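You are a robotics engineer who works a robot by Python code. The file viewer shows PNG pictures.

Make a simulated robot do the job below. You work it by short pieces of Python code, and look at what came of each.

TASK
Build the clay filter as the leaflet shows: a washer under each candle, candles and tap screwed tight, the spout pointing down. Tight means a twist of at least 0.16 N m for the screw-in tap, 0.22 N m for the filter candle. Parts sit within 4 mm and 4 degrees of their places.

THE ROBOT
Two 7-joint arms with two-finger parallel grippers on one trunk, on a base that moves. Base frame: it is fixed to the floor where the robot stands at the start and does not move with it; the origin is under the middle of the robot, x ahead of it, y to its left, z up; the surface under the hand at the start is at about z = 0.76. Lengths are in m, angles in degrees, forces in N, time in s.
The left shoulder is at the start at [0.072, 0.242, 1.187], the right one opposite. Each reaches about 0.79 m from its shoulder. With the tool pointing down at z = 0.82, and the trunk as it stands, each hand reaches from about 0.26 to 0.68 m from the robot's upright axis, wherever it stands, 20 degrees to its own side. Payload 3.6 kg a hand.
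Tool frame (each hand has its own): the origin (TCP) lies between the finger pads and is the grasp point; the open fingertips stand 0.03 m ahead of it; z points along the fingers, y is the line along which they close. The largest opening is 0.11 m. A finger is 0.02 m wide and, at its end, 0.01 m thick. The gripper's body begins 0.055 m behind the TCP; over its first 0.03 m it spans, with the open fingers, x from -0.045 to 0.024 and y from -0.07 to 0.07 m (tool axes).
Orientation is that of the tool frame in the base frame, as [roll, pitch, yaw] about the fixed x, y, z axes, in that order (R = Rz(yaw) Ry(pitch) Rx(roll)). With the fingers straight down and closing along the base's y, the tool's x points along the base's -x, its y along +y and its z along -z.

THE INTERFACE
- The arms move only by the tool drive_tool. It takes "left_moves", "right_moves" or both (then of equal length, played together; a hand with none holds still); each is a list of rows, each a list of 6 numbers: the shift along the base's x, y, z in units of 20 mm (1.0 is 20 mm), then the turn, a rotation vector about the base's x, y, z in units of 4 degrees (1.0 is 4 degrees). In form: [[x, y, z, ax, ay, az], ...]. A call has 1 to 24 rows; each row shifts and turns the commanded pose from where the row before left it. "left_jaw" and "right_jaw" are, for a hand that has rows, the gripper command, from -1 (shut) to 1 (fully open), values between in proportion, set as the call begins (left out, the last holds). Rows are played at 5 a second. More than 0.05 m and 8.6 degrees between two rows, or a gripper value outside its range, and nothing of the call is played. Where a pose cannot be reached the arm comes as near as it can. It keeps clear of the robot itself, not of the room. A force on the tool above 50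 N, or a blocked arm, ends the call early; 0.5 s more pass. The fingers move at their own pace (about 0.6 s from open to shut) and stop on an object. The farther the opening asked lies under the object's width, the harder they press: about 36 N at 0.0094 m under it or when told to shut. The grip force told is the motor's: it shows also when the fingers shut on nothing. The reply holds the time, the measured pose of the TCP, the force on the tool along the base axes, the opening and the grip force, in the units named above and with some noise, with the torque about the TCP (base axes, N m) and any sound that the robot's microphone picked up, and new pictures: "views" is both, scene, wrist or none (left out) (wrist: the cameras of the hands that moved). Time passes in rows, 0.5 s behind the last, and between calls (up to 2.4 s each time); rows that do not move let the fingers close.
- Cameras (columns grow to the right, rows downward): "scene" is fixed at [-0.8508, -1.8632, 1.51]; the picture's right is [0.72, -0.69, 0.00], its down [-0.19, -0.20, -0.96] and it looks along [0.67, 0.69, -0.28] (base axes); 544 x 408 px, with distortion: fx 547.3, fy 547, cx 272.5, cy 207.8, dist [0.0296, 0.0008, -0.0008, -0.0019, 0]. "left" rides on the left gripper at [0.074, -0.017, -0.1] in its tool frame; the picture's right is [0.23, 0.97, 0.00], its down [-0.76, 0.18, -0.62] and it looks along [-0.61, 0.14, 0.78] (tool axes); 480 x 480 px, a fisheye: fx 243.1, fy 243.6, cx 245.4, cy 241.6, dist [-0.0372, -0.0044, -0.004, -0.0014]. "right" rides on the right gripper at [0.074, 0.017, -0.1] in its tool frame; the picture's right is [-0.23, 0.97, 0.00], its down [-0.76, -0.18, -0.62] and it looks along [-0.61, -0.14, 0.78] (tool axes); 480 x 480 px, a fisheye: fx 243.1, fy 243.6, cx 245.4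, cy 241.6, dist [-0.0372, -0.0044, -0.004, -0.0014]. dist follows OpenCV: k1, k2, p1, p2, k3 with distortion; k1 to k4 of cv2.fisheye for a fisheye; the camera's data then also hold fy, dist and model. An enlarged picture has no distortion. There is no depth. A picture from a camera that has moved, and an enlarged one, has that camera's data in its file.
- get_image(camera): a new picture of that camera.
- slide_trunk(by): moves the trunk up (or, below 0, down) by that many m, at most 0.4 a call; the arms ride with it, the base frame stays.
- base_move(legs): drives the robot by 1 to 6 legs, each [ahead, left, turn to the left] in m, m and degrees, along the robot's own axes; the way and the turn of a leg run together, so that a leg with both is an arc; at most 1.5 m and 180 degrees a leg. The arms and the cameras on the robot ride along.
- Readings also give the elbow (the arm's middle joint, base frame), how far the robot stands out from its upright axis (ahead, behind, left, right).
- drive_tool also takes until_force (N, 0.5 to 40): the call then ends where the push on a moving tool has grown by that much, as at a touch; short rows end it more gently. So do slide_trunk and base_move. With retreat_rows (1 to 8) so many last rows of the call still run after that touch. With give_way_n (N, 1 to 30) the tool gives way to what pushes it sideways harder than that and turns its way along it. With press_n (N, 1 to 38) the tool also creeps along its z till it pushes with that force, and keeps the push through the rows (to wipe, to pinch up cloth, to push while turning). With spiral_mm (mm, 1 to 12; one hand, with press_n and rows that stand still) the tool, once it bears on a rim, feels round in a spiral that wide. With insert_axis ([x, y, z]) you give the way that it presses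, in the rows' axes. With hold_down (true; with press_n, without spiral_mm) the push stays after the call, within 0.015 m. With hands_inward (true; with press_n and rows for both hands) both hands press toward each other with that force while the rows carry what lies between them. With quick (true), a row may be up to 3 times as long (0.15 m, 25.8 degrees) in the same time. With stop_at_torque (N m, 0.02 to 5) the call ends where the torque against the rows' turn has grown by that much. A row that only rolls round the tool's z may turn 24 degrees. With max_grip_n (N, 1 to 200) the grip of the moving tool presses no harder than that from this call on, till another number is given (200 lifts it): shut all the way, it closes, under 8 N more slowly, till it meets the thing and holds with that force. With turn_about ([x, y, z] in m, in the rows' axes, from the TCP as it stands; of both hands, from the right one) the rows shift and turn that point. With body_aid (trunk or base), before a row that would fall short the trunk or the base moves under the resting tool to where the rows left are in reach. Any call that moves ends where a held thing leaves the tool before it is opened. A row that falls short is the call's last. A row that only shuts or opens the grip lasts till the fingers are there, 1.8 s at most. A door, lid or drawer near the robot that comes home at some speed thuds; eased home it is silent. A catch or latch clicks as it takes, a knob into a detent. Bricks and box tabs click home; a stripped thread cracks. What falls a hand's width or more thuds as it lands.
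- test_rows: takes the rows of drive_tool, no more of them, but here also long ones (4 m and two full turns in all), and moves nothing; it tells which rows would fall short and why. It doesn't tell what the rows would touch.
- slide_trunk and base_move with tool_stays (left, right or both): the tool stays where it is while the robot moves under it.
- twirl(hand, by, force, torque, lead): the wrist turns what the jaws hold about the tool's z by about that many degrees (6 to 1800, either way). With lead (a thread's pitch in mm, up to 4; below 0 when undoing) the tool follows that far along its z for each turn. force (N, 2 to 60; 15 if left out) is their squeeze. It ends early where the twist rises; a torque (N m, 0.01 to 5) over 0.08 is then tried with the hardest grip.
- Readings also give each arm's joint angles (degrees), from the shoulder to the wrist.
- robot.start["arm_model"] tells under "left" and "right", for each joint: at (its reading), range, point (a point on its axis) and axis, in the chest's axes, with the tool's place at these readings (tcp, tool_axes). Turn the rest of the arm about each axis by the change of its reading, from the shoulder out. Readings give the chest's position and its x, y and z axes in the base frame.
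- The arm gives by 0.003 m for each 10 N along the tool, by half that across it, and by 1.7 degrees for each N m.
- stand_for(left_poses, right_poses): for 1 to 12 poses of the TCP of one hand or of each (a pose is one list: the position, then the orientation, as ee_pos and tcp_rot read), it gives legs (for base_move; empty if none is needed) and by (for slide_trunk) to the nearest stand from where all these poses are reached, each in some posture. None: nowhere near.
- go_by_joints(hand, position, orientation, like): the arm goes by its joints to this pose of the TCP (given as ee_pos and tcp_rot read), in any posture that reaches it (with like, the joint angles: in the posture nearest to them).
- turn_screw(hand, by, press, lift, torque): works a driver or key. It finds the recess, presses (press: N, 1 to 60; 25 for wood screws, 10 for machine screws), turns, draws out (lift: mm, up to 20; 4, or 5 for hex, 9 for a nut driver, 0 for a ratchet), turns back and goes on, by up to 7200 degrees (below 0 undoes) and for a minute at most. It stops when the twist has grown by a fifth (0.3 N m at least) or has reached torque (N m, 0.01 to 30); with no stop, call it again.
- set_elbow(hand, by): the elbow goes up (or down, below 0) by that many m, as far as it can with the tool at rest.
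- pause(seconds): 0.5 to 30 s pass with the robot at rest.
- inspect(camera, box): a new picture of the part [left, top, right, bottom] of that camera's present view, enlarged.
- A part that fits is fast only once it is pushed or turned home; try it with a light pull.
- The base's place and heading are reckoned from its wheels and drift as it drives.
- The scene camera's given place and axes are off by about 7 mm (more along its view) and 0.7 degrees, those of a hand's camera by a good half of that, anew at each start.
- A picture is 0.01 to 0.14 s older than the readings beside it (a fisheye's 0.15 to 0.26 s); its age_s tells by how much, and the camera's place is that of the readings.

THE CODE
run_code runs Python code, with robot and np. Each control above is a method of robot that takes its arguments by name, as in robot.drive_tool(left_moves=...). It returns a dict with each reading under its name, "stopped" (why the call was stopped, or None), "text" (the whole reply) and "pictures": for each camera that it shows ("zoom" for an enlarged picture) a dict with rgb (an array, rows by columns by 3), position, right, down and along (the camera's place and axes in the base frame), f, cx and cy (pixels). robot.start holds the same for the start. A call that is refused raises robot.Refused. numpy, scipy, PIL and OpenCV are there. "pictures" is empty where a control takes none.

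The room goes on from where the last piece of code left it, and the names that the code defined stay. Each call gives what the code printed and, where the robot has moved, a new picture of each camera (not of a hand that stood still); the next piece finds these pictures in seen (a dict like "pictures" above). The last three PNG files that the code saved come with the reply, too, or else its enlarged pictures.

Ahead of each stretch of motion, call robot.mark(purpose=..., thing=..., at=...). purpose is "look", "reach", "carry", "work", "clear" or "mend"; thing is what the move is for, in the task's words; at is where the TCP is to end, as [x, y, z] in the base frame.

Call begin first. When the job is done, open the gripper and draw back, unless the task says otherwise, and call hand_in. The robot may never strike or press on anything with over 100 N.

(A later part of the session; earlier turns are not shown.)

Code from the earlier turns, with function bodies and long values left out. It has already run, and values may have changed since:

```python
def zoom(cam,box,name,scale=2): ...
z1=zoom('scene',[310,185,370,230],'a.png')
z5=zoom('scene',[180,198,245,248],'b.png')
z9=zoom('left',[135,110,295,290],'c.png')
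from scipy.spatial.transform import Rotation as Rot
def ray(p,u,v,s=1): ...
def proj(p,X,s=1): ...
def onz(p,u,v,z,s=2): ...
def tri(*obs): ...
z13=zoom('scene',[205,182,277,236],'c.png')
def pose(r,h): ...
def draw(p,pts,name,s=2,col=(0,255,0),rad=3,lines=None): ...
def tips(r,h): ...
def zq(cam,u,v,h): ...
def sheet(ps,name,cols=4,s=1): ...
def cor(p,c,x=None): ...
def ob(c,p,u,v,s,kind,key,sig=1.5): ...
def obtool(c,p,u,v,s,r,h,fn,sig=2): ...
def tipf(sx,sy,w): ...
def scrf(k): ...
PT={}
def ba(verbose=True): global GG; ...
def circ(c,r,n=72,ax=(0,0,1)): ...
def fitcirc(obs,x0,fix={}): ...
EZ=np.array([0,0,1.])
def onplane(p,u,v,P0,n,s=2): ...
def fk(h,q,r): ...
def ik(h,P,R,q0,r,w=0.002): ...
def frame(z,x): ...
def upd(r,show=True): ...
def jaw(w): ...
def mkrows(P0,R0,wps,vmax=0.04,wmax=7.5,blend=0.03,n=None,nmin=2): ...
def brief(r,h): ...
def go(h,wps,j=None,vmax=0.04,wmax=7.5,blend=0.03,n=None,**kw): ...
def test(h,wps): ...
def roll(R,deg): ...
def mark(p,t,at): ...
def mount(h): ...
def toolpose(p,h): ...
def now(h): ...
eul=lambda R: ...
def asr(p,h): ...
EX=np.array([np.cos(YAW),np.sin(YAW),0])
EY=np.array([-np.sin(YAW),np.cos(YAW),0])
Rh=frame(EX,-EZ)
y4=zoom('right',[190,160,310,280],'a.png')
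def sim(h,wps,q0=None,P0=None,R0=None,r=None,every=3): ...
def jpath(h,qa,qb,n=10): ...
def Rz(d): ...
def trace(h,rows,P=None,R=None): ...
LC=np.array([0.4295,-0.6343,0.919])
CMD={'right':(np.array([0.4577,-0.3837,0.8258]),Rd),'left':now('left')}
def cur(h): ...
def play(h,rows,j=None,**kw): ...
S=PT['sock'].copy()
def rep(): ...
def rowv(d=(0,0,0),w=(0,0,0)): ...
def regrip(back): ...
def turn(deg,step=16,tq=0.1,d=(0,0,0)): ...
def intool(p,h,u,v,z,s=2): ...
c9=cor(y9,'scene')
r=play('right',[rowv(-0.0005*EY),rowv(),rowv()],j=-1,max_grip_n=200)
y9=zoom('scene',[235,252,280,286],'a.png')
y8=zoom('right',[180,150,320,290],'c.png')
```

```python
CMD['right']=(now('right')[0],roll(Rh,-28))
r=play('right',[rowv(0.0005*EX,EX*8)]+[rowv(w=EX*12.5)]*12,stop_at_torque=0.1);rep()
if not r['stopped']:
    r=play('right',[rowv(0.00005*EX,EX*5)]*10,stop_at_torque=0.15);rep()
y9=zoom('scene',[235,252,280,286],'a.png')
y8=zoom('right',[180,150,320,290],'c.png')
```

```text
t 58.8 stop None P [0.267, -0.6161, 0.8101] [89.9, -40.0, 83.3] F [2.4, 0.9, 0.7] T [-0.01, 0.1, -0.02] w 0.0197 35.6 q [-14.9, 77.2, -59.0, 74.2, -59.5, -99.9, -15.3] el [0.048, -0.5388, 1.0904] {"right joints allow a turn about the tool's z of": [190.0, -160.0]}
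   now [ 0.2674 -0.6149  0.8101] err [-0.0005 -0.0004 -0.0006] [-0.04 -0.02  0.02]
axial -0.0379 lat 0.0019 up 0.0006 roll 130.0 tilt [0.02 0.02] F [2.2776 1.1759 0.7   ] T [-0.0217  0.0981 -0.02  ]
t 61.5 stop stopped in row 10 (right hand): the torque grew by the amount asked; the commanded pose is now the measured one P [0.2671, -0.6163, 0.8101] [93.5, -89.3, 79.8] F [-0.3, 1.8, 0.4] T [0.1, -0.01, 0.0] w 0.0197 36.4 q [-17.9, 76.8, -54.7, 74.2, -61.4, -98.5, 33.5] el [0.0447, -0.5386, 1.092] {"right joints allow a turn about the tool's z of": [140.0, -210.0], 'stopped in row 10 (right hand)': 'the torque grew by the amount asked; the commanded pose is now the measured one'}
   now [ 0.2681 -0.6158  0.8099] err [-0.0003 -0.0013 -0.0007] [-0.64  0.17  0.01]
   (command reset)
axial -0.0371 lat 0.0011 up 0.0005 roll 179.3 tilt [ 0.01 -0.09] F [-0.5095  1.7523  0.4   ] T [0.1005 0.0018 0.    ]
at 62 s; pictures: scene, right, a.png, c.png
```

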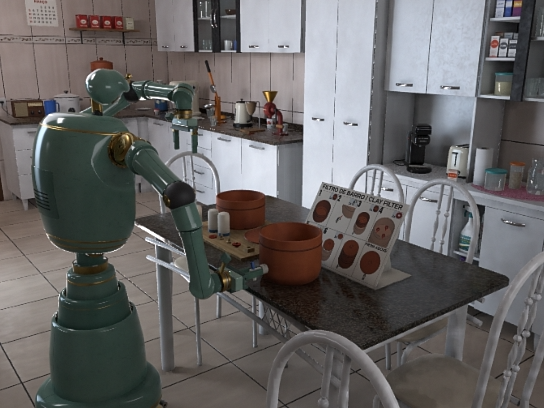

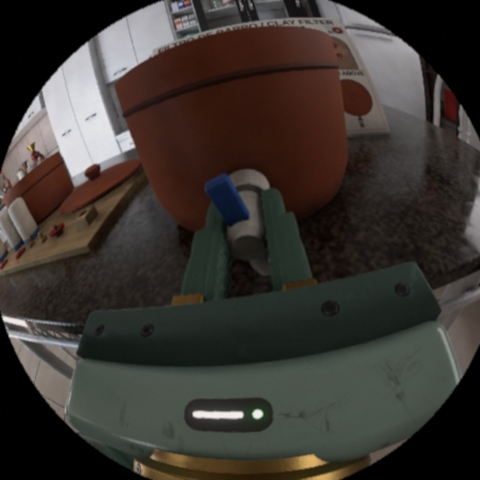

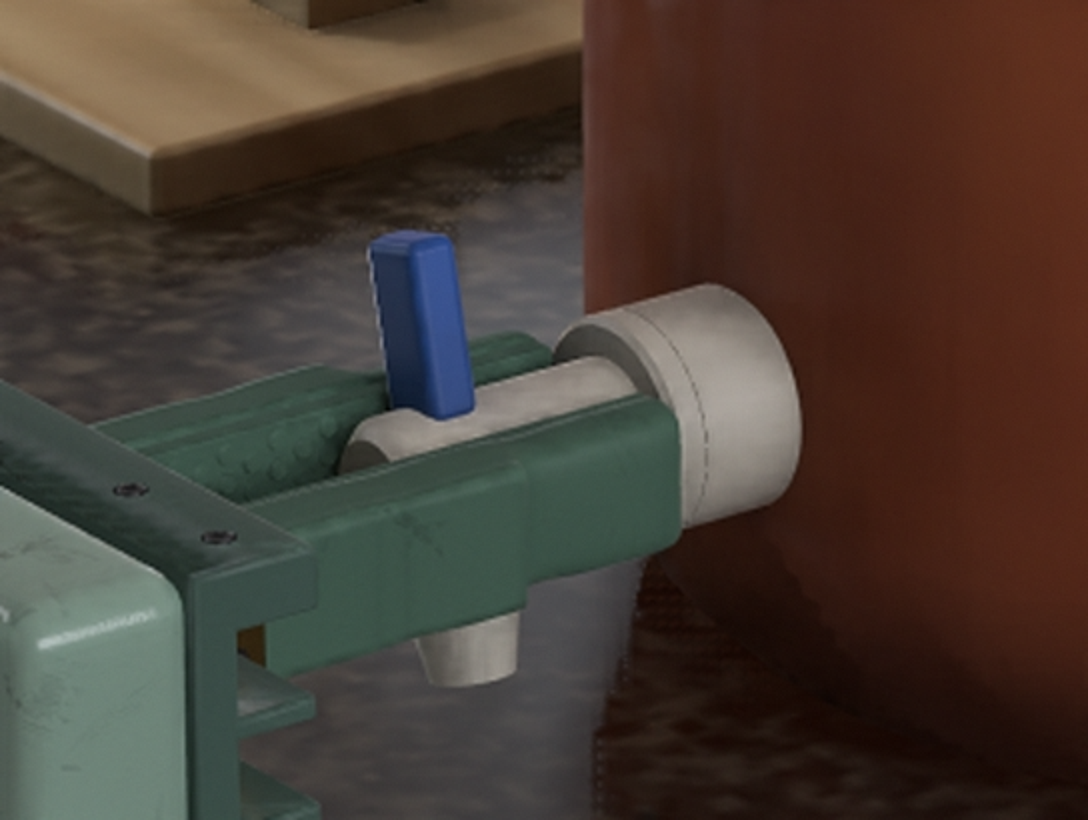

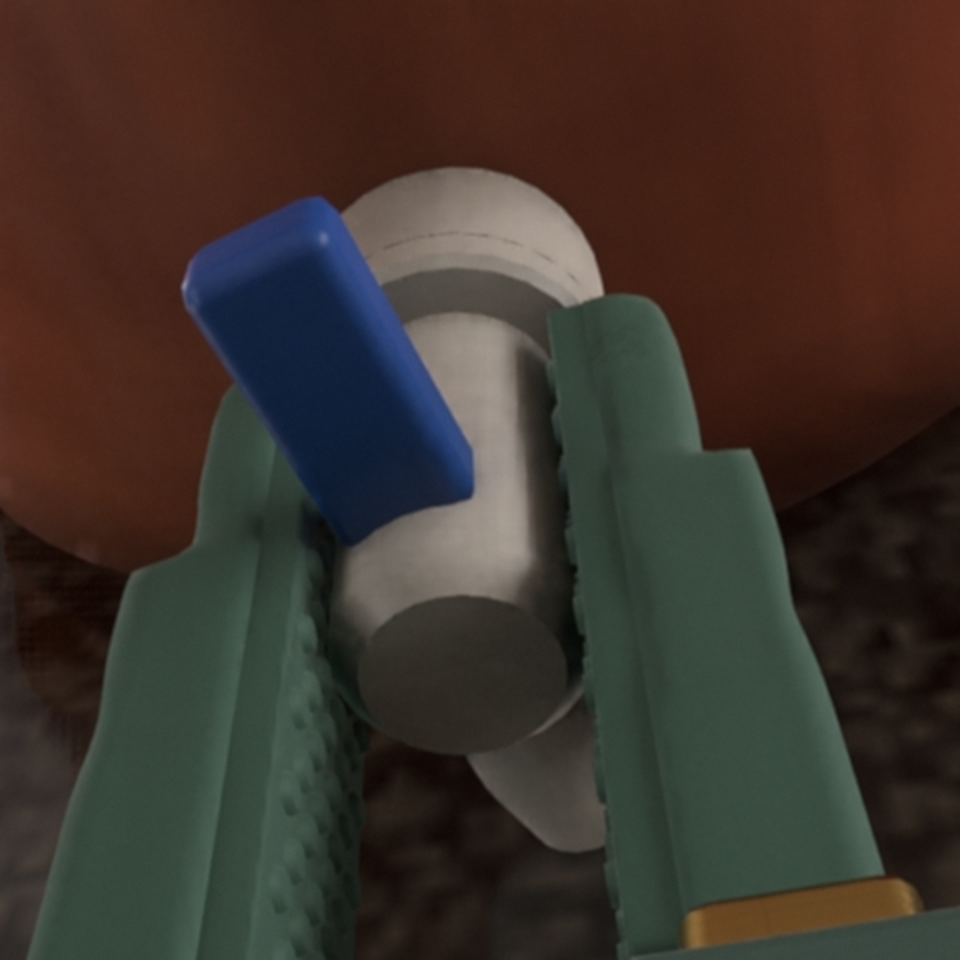

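```python
for a,b in [((196,318),(343,539)),((326,246),(464,490))]:
    d=intool(y8,'right',*a,.002)-intool(y8,'right',*b,.002);print(d,np.degrees(np.arctan2(d[1],d[0])))
print(intool(y8,'right',255,270,.002),intool(y8,'right',462,673,-.0055))
def levang(p,a,b):
    c=cor(p,'scene');P0=S-0.035*EX
    d=onplane(c,*a,P0,EX)-onplane(c,*b,P0,EX);return np.degrees(np.arctan2(d@EY,d[2]))
def blue(p):
    im=p['rgb'].astype(float);m=(im[...,2]-im[...,0])
    m=(m>25)&(im[...,2]>im[...,1]*1.25)
    from scipy import ndimage as ni
    lab,n=ni.label(m);k=np.argmax(ni.sum(m,lab,range(1,n+1)))+1;m=lab==k
    ys=np.where(m.any(1))[0];y0,y1=ys[0],ys[-1];ys=np.arange(int(y0+.2*(y1-y0)),int(y0+.75*(y1-y0)))
    out=[]
    for f in(np.min,np.max):
        xs=[f(np.where(m[y])[0]) for y in ys];k=np.polyfit(ys,xs,1)
        out.append(round(levang(p,(2*np.polyval(k,y0),2*y0),(2*np.polyval(k,y1),2*y1)),1))
    return out
print(blue(y9))
```

```text
[ 0.0207 -0.0049 -0.    ] -13.407696214525332
[ 0.0215 -0.0048 -0.    ] -12.4797648292691
[ 0.0321 -0.0069  0.002 ] [-0.0005  0.0002 -0.0055]
[np.float64(14.1), np.float64(13.3)]
at 62 s; pictures: none, as the robot has not moved
```

```python
r=play('right',[rowv(w=EX*2.5)]*4,stop_at_torque=0.45);rep()
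y9=zoom('scene',[235,252,280,286],'a.png');print(blue(y9))
```

```text
t 63.0 stop None P [0.2671, -0.6162, 0.8101] [-90.6, -81.5, -96.2] F [-0.6, 0.9, 0.2] T [-0.31, -0.07, 0.01] w 0.0197 36.3 q [-18.6, 76.7, -53.9, 74.3, -61.6, -98.2, 42.5] el [0.045, -0.5394, 1.0924] {"right joints allow a turn about the tool's z of": [130.0, -220.0]}
   now [ 0.2689 -0.6157  0.8104] err [0.0008 0.0001 0.0004] [-0.8   0.11 -0.03]
axial -0.0364 lat 0.0012 up 0.0009 roll -171.5 tilt [-0.01 -0.1 ] F [-0.7016  0.8232  0.2   ] T [-0.2996 -0.106   0.01  ]
[np.float64(2.6), np.float64(4.2)]
at 63 s; pictures: scene, right, a.png
```

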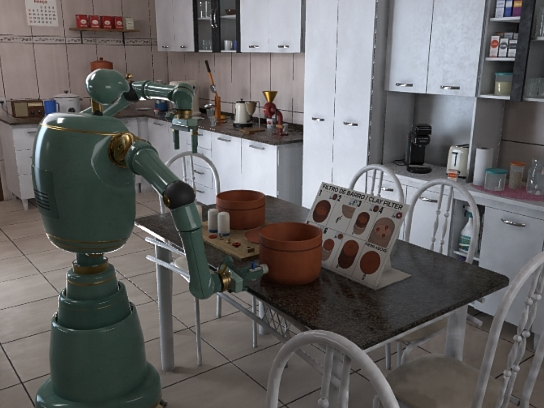

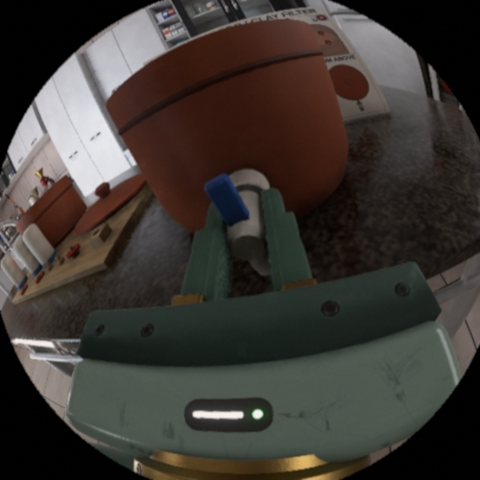

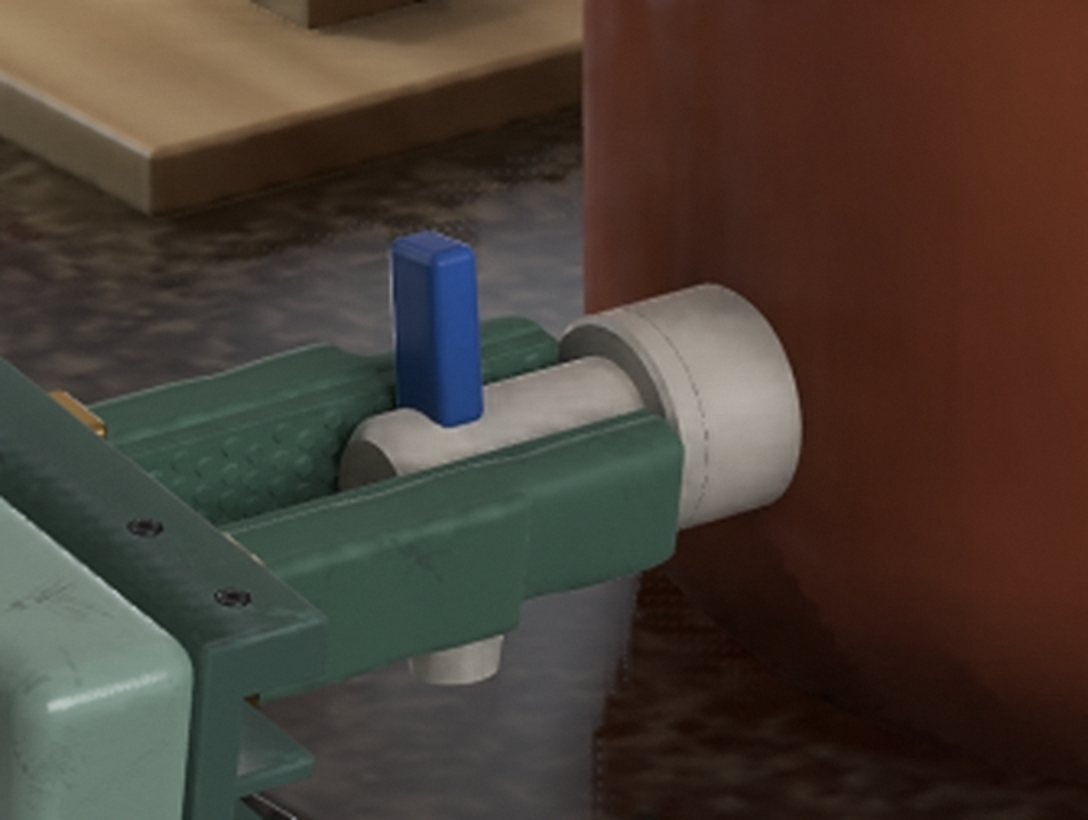

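```python
r=play('right',[rowv(w=EX*1.2)]*3,stop_at_torque=0.15);rep();print(r['text'])
y9=zoom('scene',[245,258,270,283],'a.png');print(blue(y9))
y8=zoom('right',[180,150,320,290],'c.png')
```

```text
t 64.0 stop None P [0.2672, -0.6162, 0.8101] [-90.4, -78.0, -96.4] F [-0.4, 1.0, 0.0] T [-0.3, -0.01, -0.02] w 0.0197 35.9 q [-18.8, 76.7, -53.6, 74.3, -61.8, -98.1, 46.0] el [0.045, -0.5394, 1.0924] {"right joints allow a turn about the tool's z of": [120.0, -220.0]}
   now [ 0.2688 -0.615   0.8093] err [ 0.0007  0.0008 -0.0007] [-0.86  0.1  -0.15]
axial -0.0365 lat 0.0020 up -0.0002 roll -167.9 tilt [-0.13 -0.08] F [-0.5148  0.9461  0.    ] T [-0.2967 -0.0452 -0.02  ]
t: 64.0
left_ee_pos: [0.4059, -0.0643, 1.1544]
left_tcp_rot: [179.9, 0.0, -180.0]
left_wrist_force: [0.2, -0.7, 0.7]
left_torque: [-0.02, 0.02, 0.01]
left_grip_width: 0.1097
left_gripper_force: 0.2
left_joint angles: [129.8, 1.0, -96.9, 85.6, -91.4, 105.2, -131.4]
left_elbow: [0.3403, 0.2187, 1.3475]
right_ee_pos: [0.2672, -0.6162, 0.8101]
right_tcp_rot: [-90.4, -78.0, -96.4]
right_wrist_force: [-0.4, 1.0, 0.0]
right_torque: [-0.3, -0.01, -0.02]
right_grip_width: 0.0197
right_gripper_force: 35.9
right_joint angles: [-18.8, 76.7, -53.6, 74.3, -61.8, -98.1, 46.0]
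right_elbow: [0.045, -0.5394, 1.0924]
right joints allow a turn about the tool's z of: [120.0, -220.0]
trunk travel left (down, up): [-0.301, 0.462]
robot x, y, heading: [-0.0036, 0.0003, 0.1]
stands out: [0.466, 0.27, 0.297, 0.669]
chest position: [0.0533, -0.0012, 1.1874]
chest axes: [[0.9892, 0.0001, -0.1467], [0.0, 1.0, 0.0003], [0.1467, -0.0003, 0.9892]]
[np.float64(-2.4), np.float64(1.4)]
at 64 s; pictures: scene, right, a.png, c.png
```

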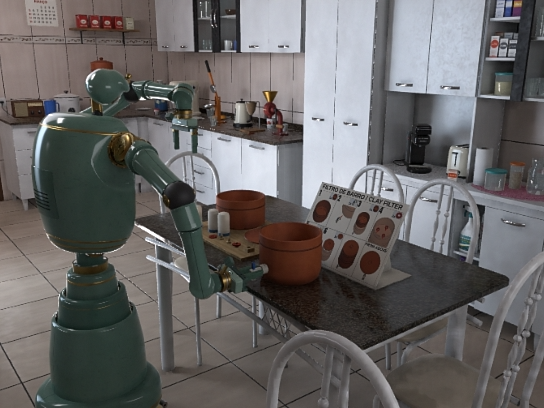

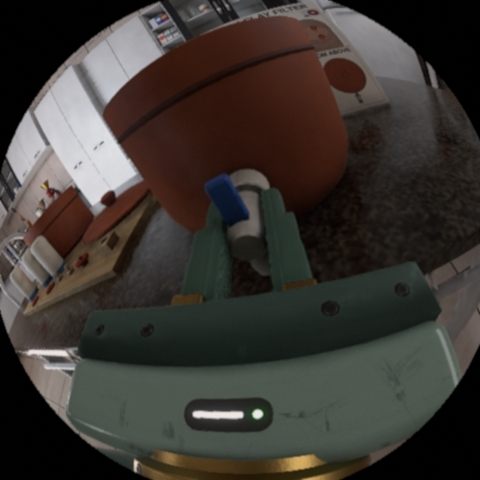

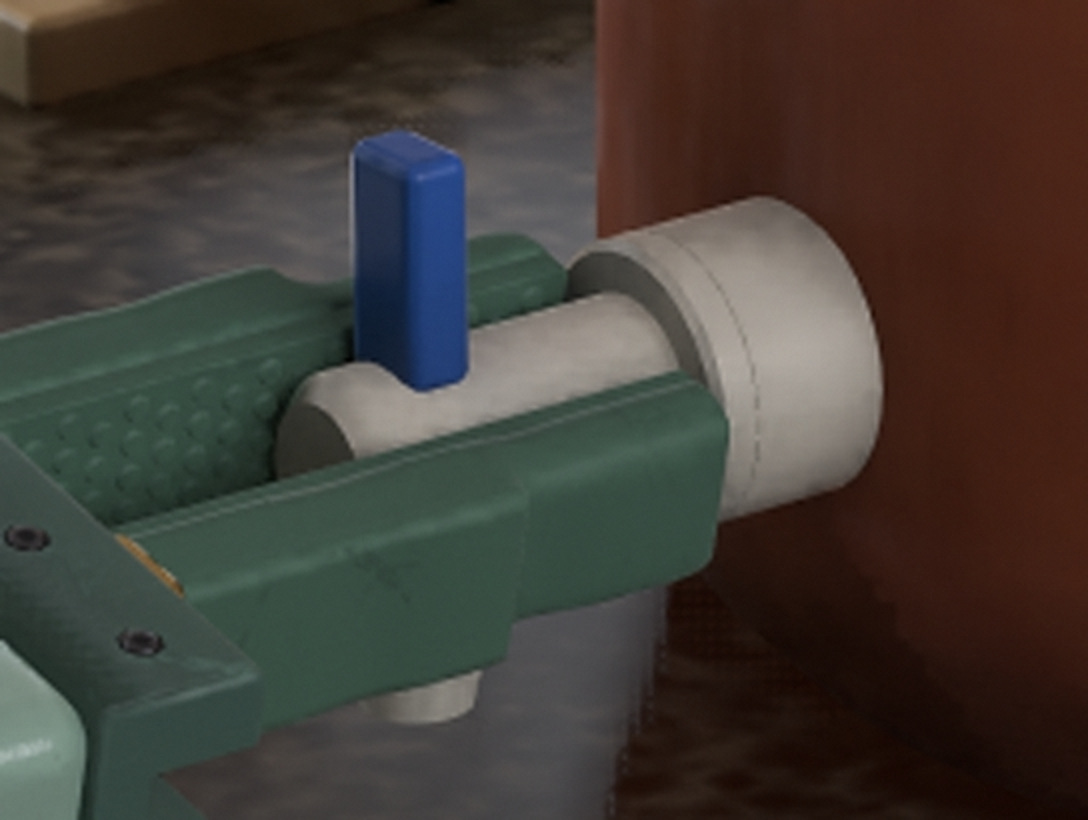

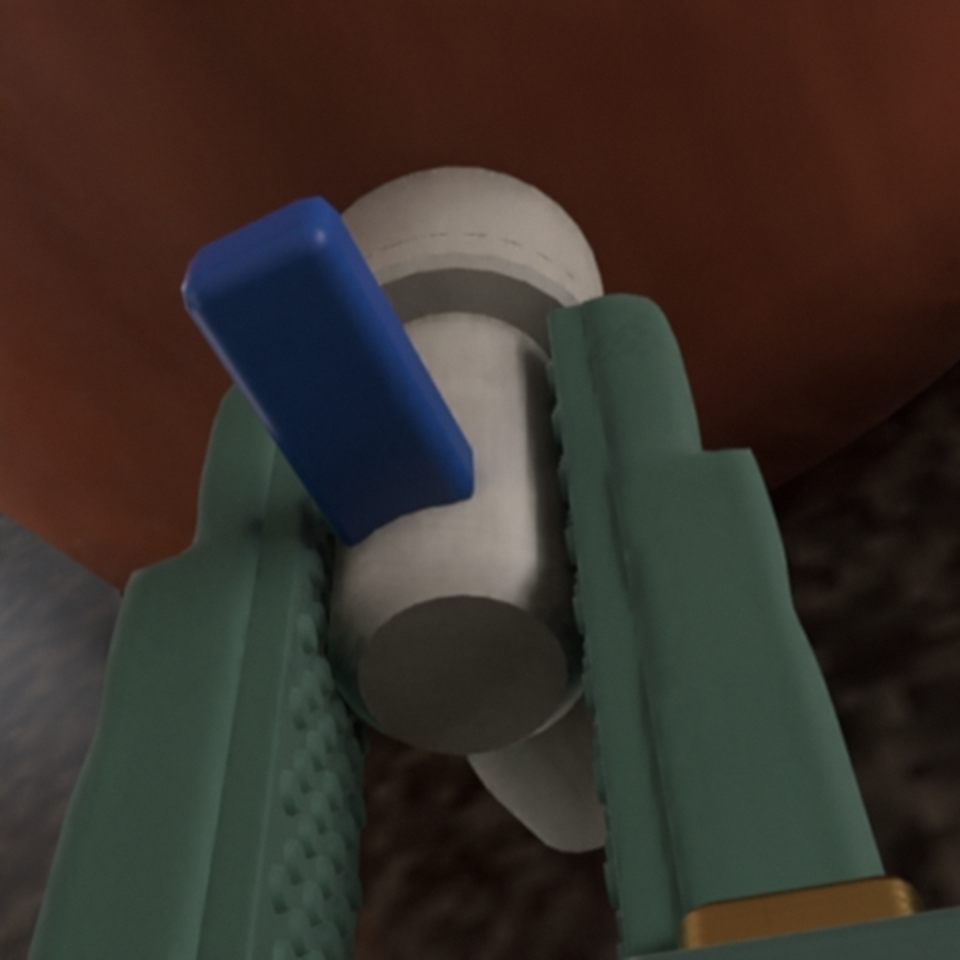

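```python
up=fitcirc([('scene',z13,2,[(166,214),(540,115),(906,206),(300,138),(780,137)]),('left',z9,2,[(198,750),(692,770),(240,858),(630,910),(225,668)])],[.66,-.1,.89,.11]);print('upper outer',up)
upi=fitcirc([('scene',z13,2,[(187,210),(884,204),(540,296),(300,273),(780,268)]),('left',z9,2,[(212,750),(430,602),(300,625),(580,645),(679,770)])],[.66,-.1,.89,.1]);print('upper inner',upi)
UC=(up[0][:3]+upi[0][:3])/2
c5=cor(z5,'scene');c9=cor(z9,'left')
CAND=[tri((c5,724,250,2),(c9,311,396,2))[0],tri((c5,557,197,2),(c9,496,434,2))[0],tri((c5,279,130,2),(c9,760,456,2))[0]];print(CAND)
cz=cor(z1,'scene');print('leaflet top left',onplane(cz,198,-10,PT['leaf'],EY))
def dirv(a): return np.array([np.cos(np.radians(a)),np.sin(np.radians(a)),0])
def down(a): return frame(-EZ,dirv(a))
TH=218
G=UC+0.1045*dirv(TH);G[2]=0.859;Rp=down(TH+90)
D=LC+0.1045*dirv(TH);D[2]=0.999
print(G,D)
P,R=now('right');CMD['right']=(P,roll(R,0.5))
mid=roll(frame([0.62,-0.42,-0.66],[-0.6,0.1,-0.7]),-160)
wp=[(P-0.06*EX,R),(P-0.055*EX+0.05*EY+0.04*EZ,R),(np.array([0.345,-0.43,0.90]),mid),(np.array([0.47,-0.32,0.96]),down(325)),(G+[0,0,.1],Rp)]
q=sim('right',wp+[(G,None),(G+[0,0,.18],None),(np.array([0.40,-0.45,1.04]),None),(D+[0,0,.04],None),(D,None)],every=2)
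test('right',wp+[(G,None),(G+[0,0,.18],None),(np.array([0.40,-0.45,1.04]),None),(D+[0,0,.04],None),(D,None)])
test('left',[((0.36,0.25,1.15),None)])
```

```text
upper outer (array([ 0.6691, -0.0927,  0.8986,  0.1078]), 0.0005)
upper inner (array([ 0.6685, -0.0929,  0.8991,  0.1017]), 0.0009)
[array([ 0.5124, -0.1663,  0.8642]), array([ 0.5123, -0.0978,  0.8636]), array([0.4982, 0.0026, 0.8637])]
leaflet top left [ 0.7178 -0.5144  1.015 ]
[ 0.5865 -0.1572  0.859 ] [ 0.3472 -0.6986  0.999 ]
0 [ 0.2559 -0.6135  0.8093] [ -21.   77.  -54.   75.  -60. -101.   47.] 0.0 2.0 [ 0.0416 -0.5408  1.0935]
2 [ 0.2134 -0.5935  0.8211] [ -29.   79.  -53.   82.  -53. -112.   48.] 0.0 6.0 [ 0.0363 -0.5446  1.1094]
4 [ 0.2353 -0.5434  0.8552] [ -32.   91.  -54.  105.  -43. -112.   35.] 0.0 13.0 [ 0.0725 -0.5549  1.1583]
6 [ 0.274  -0.5033  0.8712] [ -30.  101.  -50.  125.  -30. -100.   18.] 0.0 9.0 [ 0.11   -0.5533  1.2011]
8 [ 0.3121 -0.464   0.8866] [-27. 106. -37. 139.  -5. -90.  -1.] 0.0 14.0 [ 0.1322 -0.5472  1.2279]
10 [ 0.3498 -0.4263  0.9025] [-34. 109. -10. 143.  30. -88. -18.] 0.01 18.0 [ 0.1599 -0.5388  1.2381]
12 [ 0.3878 -0.3923  0.9205] [-32. 123.   2. 138.  54. -67. -32.] 0.0 12.0 [ 0.2051 -0.5036  1.2966]
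14 [ 0.4255 -0.3592  0.9386] [-32. 133.  11. 126.  87. -52. -59.] 0.0 18.0 [ 0.2349 -0.4686  1.3288]
16 [ 0.4653 -0.3227  0.9564] [-41. 136.  25. 109. 123. -60. -85.] 0.0 17.0 [ 0.2653 -0.4522  1.3154]
18 [ 0.5073 -0.2678  0.9597] [-48. 146.  33.  98. 135. -62. -82.] 0.0 6.0 [ 0.3095 -0.4041  1.3111]
20 [ 0.5529 -0.2041  0.9593] [-65. 146.  58.  88. 127. -79. -63.] 1.14 12.0 [ 0.3381 -0.3965  1.2478]
22 [ 0.586  -0.1578  0.9377] [-65. 146.  57.  91. 121. -67. -59.] 5.71 7.0 [ 0.3381 -0.3968  1.2471]
24 [ 0.5865 -0.1572  0.874 ] [-65. 146.  48.  94. 115. -52. -62.] 8.03 6.0 [ 0.3376 -0.3992  1.2432]
26 [ 0.5865 -0.1572  0.9363] [-65. 146.  57.  91. 121. -66. -59.] 5.8 9.0 [ 0.3381 -0.3969  1.2471]
28 [ 0.5863 -0.1574  1.0143] [-65. 146.  69.  87. 128. -85. -54.] 4.2 9.0 [ 0.338  -0.3945  1.2528]
30 [ 0.5575 -0.2026  1.0392] [ -65.  146.   72.   84.  135. -100.  -51.] 0.22 7.0 [ 0.3379 -0.394   1.2544]
32 [ 0.5154 -0.2687  1.0394] [ -62.  133.   71.   96.  134. -101.  -51.] 0.0 7.0 [ 0.294  -0.4537  1.2523]
34 [ 0.4734 -0.3348  1.0396] [ -59.  119.   70.  105.  133. -105.  -54.] 0.0 7.0 [ 0.2379 -0.5028  1.2409]
36 [ 0.4313 -0.4008  1.0398] [ -57.  105.   69.  109.  133. -111.  -58.] 0.0 7.0 [ 0.1757 -0.5363  1.221 ]
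38 [ 0.3961 -0.4697  1.0399] [ -55.   94.   70.  109.  134. -118.  -66.] 0.0 5.0 [ 0.1205 -0.552   1.1978]
40 [ 0.3795 -0.5462  1.0396] [ -54.   88.   71.   99.  133. -123.  -78.] 0.0 6.0 [ 0.0937 -0.5552  1.185 ]
42 [ 0.3633 -0.6228  1.0393] [ -53.   87.   71.   85.  131. -124.  -92.] 0.0 8.0 [ 0.0859 -0.5557  1.1812]
44 [ 0.348  -0.6949  1.0316] [ -53.   89.   70.   68.  128. -120. -110.] 0.0 9.0 [ 0.0971 -0.555   1.1864]
46 [ 0.3472 -0.6986  0.999 ] [ -56.   89.   67.   67.  125. -111. -116.] 0.0 3.0 [ 0.096  -0.5551  1.1827]
every row is in reach
every row is in reach
at 64 s; pictures: scene
```

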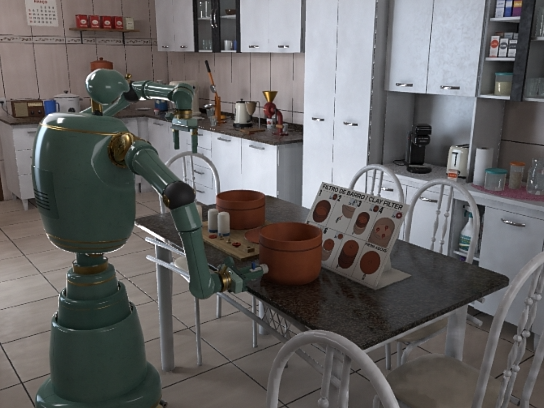

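```python
def play2(rr,lr,jr=None,jl=None,**kw):
    n=max(len(rr),len(lr));rr=rr+[rowv()]*(n-len(rr));lr=lr+[rowv()]*(n-len(lr))
    k=int(np.ceil(n/24)); m=int(np.ceil(n/k))
    for i in range(0,n,m):
        a=dict(right_moves=rr[i:i+m],left_moves=lr[i:i+m])
        if i==0 and jr is not None: a['right_jaw']=jr
        if i==0 and jl is not None: a['left_jaw']=jl
        r=upd(robot.drive_tool(**a,**kw),False)
        CMD['right']=trace('right',rr[i:i+m])[-1];CMD['left']=trace('left',lr[i:i+m])[-1]
        if r['stopped']: break
    for h in('right','left'):
        brief(r,h);P,R=now(h);print('   now',P,'err',P-CMD[h][0],np.degrees(Rot.from_matrix(R@CMD[h][1].T).as_rotvec()).round(2))
    return r
P,R=CMD['right']
wp=[(P-0.058*EX+0.05*EY+0.03*EZ,R),(np.array([0.35,-0.435,0.875]),mid),(np.array([0.48,-0.33,0.945]),down(325)),(G+[0,0,.1],Rp)]
HP=np.array([[0,.035,.03],[0,-.035,.03],[.095,.02,-.1],[.08,.035,-.1]]+[[x,y,-.055] for x in(-.045,.024) for y in(-.06,.06)])
cl=[]
for P_,R_ in trace('right',mkrows(P-0.05*EX,R,wp),P-0.05*EX,R):
    X=P_+HP@R_.T; cl.append((round(np.linalg.norm(X[:,:2]-LC[:2],axis=1).min()-.108,3),X[:,2].min().round(3)))
print(np.array(cl).T)
if min(c[0] for c in cl)>0.025:
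    mark('clear','screw-in tap',P-0.05*EX)
    r=play('right',[rowv(),rowv(),rowv(-0.01*EX),rowv(-0.02*EX),rowv(-0.02*EX)],j=jaw(0.04))
    y9=zoom('scene',[235,252,280,286],'a.png');print(blue(y9))
    ytap=zoom('right',[190,110,300,220],'b.png')
    mark('reach','upper pot',G)
    rr=mkrows(*CMD['right'],wp);lr=mkrows(*CMD['left'],[((0.37,0.24,1.15),None)],n=16)
    r=play2(rr,lr)
```

```text
[[0.077 0.079 0.076 0.066 0.059 0.056 0.057 0.061 0.069 0.078 0.09  0.093 0.099 0.11  0.126 0.148 0.181 0.218 0.253 0.288 0.311 0.323]
 [0.759 0.771 0.786 0.8   0.814 0.828 0.842 0.848 0.854 0.861 0.869 0.878 0.887 0.897 0.907 0.915 0.918 0.921 0.924 0.926 0.928 0.929]]
t 65.7 stop None P [0.2205, -0.6087, 0.8106] [-91.0, -77.3, -95.9] F [0.0, 0.5, 0.1] T [0.01, -0.02, 0.0] w 0.0398 0.1 q [-26.8, 76.7, -53.1, 75.9, -56.6, -108.0, 50.5] el [0.0309, -0.5387, 1.1002] {"right joints allow a turn about the tool's z of": [120.0, -220.0]}
   now [ 0.2197 -0.6075  0.8106] err [0.0005 0.0016 0.0013] [0.08 0.17 0.05]
[np.float64(1.4), np.float64(0.3)]
t 70.7 stop None P [0.5844, -0.1578, 0.9631] [-179.9, 0.2, -52.1] F [0.1, 0.4, 0.1] T [0.01, -0.04, 0.03] w 0.0398 0.0 q [74.6, 18.9, -52.8, 72.0, 110.8, -138.0, -34.9] el [0.3559, -0.3206, 1.0773] {"left joints allow a turn about the tool's z of": [20.0, -330.0], "right joints allow a turn about the tool's z of": [220.0, -140.0]}
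   now [ 0.5865 -0.158   0.9611] err [ 0.0001 -0.0008  0.0021] [ 0.3   0.11 -0.05]
t 70.7 stop None P [0.3689, 0.2396, 1.1499] [179.9, -0.1, -180.0] F [-0.4, -0.1, 0.7] T [0.01, -0.01, -0.03] w 0.1097 0.0 q [140.4, 56.7, -106.5, 124.1, -98.9, 114.7, -153.1] el [0.2219, 0.4882, 1.3066] {"left joints allow a turn about the tool's z of": [20.0, -330.0], "right joints allow a turn about the tool's z of": [220.0, -140.0]}
   now [0.3672 0.2384 1.1495] err [-0.0028 -0.0016 -0.0005] [-0.04 -0.02 -0.01]
at 71 s; pictures: scene, right, left, a.png, b.png
```

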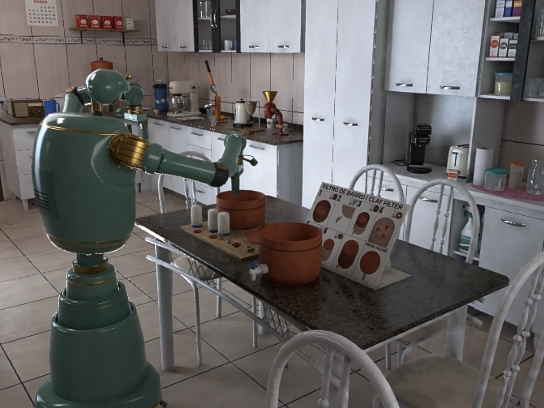

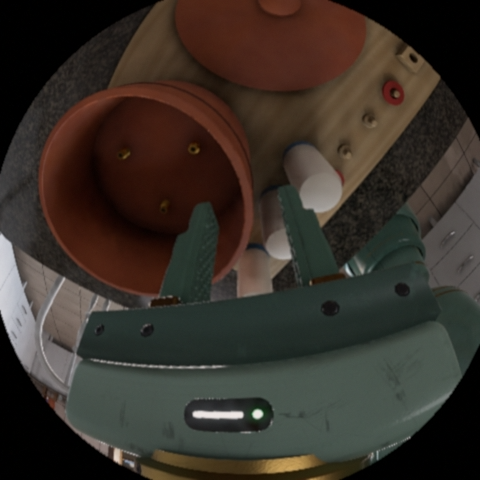

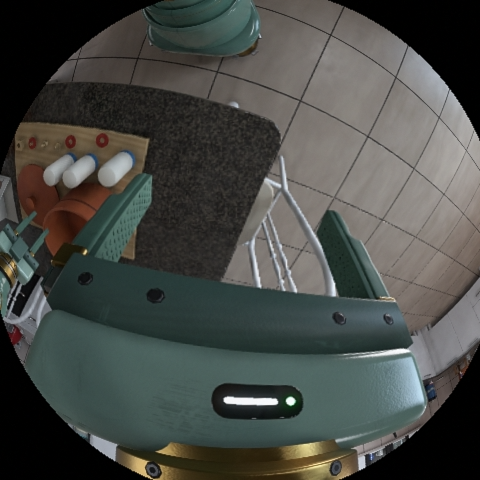

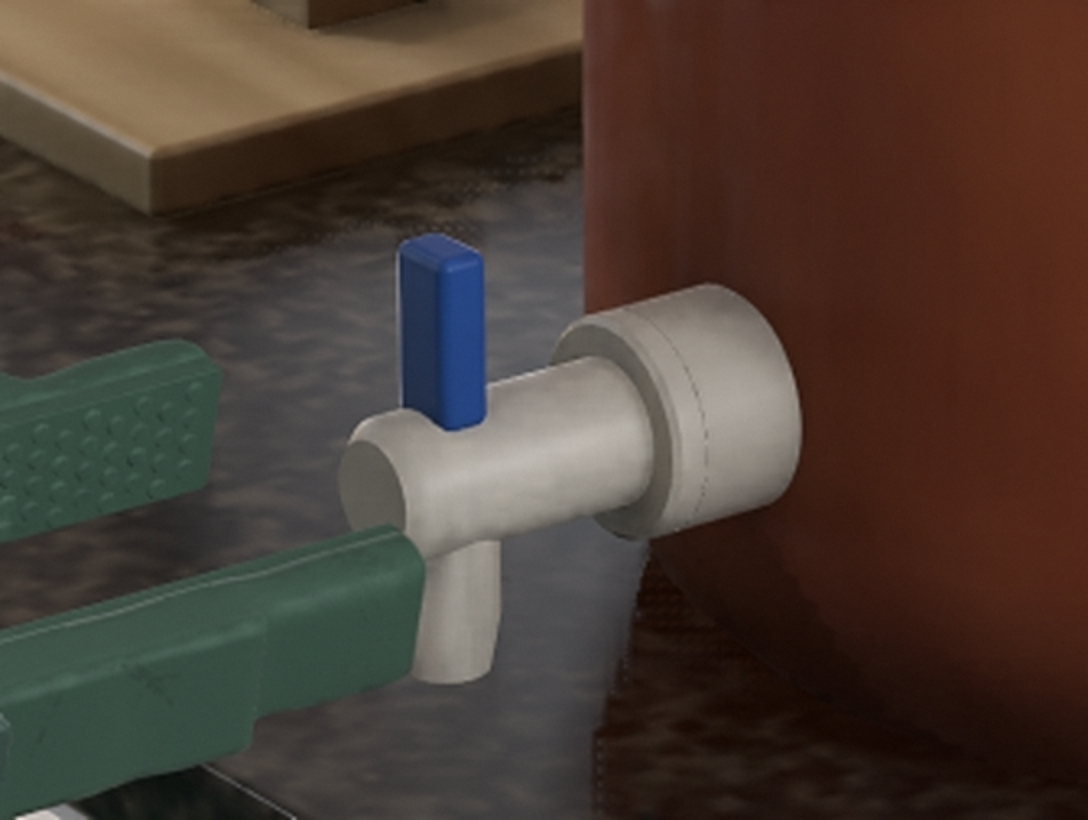

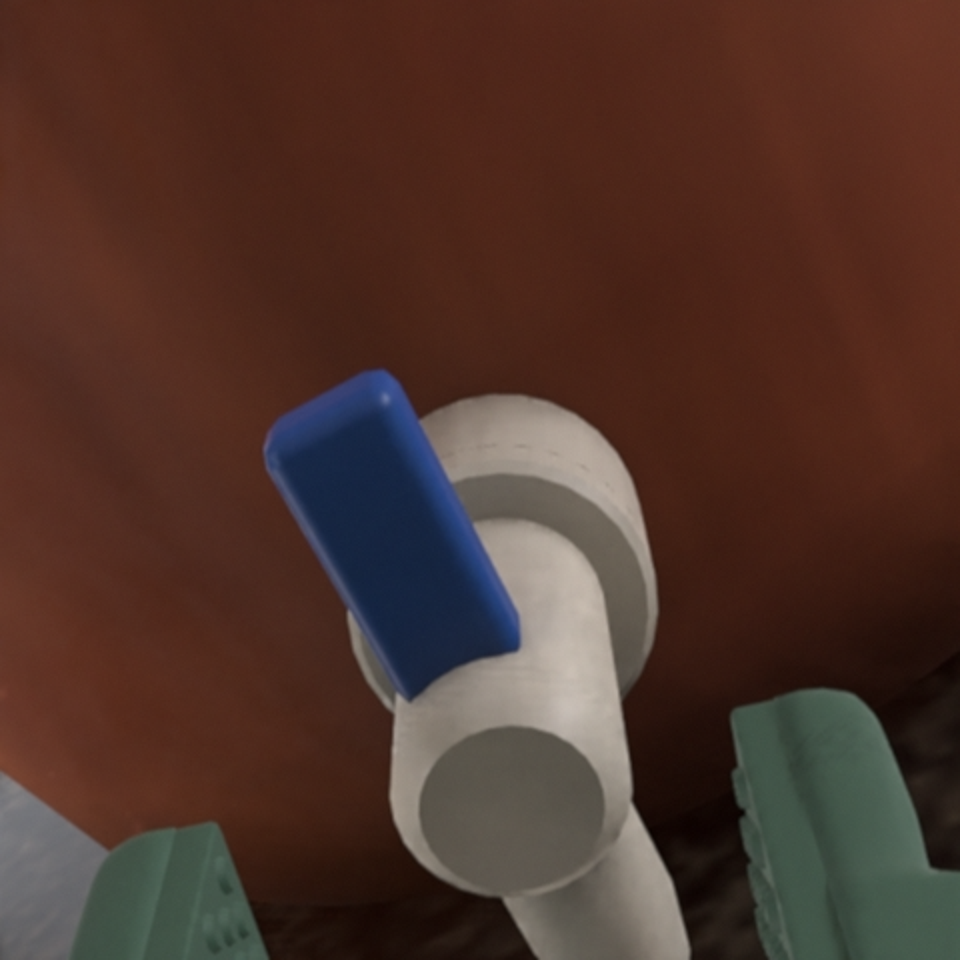

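```python
u1=zoom('right',[100,120,220,240],'a.png')
u2=zoom('right',[200,120,350,270],'b.png')
u3=zoom('scene',[195,135,285,203],'c.png')
P,R=now('right')
draw(cor(u2,'right'),None,'b.png',lines=[circ(UC,.1078),circ(UC,.1015)]+[circ(c,.023) for c in CAND])
box=lambda x0,x1,y0,y1,z:[P+R@np.array(v) for v in[(x0,y0,z),(x1,y0,z),(x1,y1,z),(x0,y1,z),(x0,y0,z)]]
draw(cor(u3,'scene'),None,'c.png',lines=[box(-.045,.024,-.055,.055,-.055),box(-.045,.024,-.055,.055,-.085)])
```

```text
at 71 s; pictures: a.png, b.png, c.png
```

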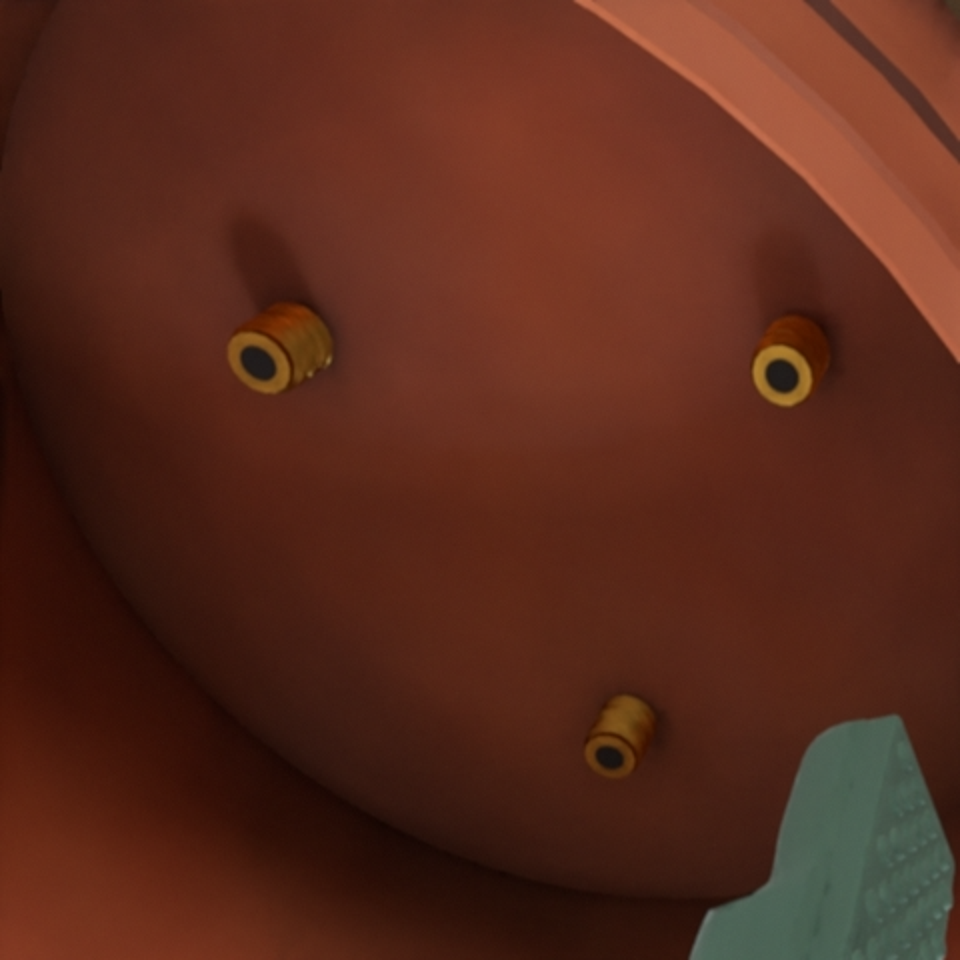

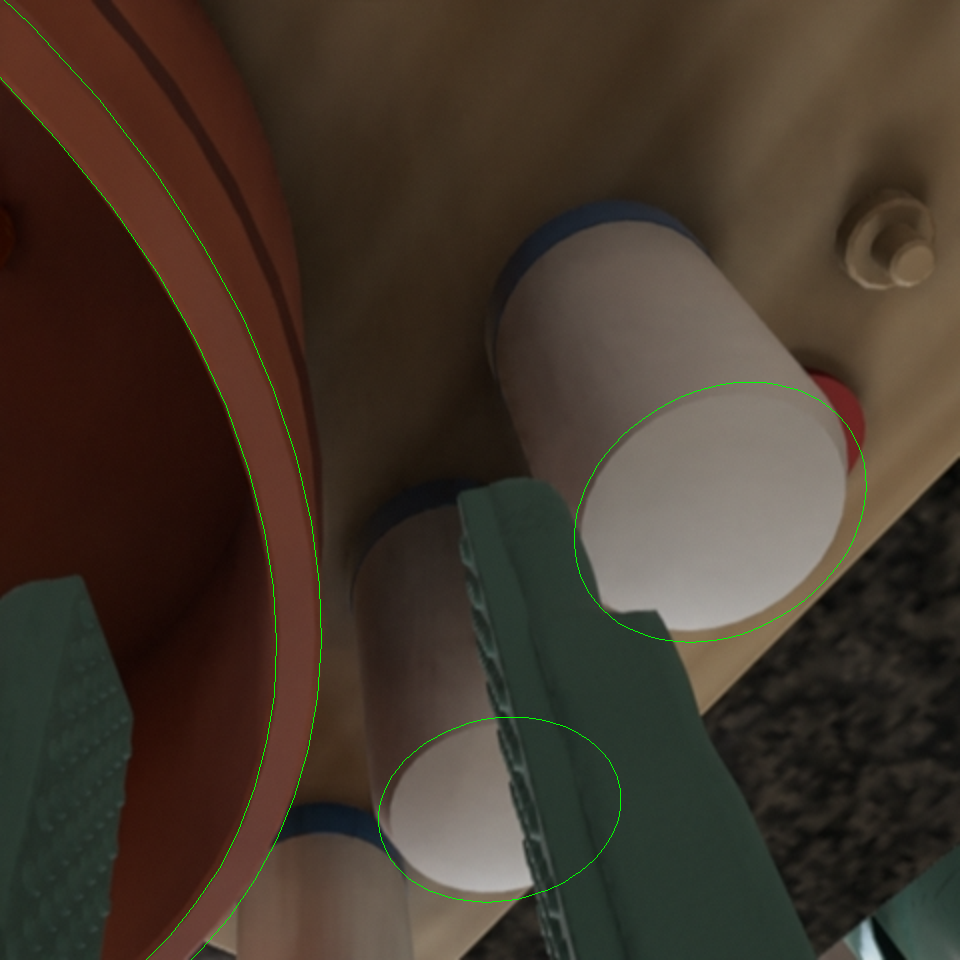

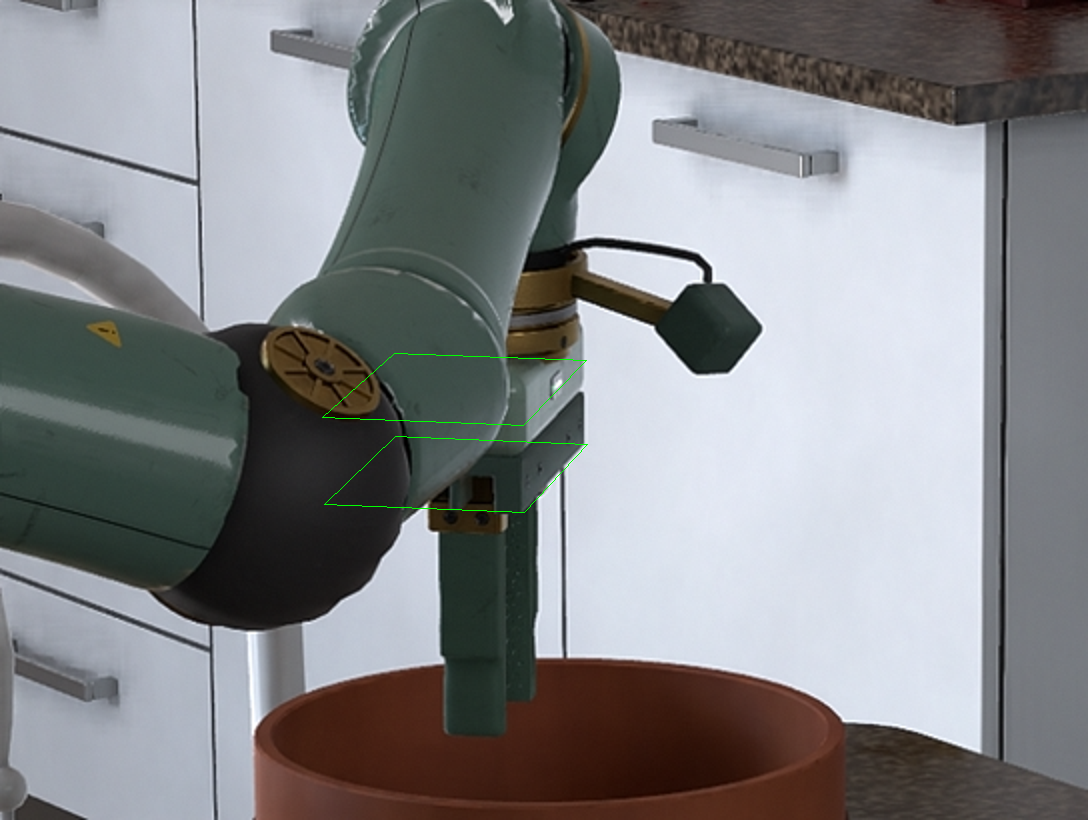

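```python
u4=zoom('left',[0,200,70,290],'a.png')
u5=zoom('scene',[245,215,340,290],'b.png')
u6=zoom('right',[225,0,325,60],'c.png')
```

```text
at 71 s; pictures: a.png, b.png, c.png
```

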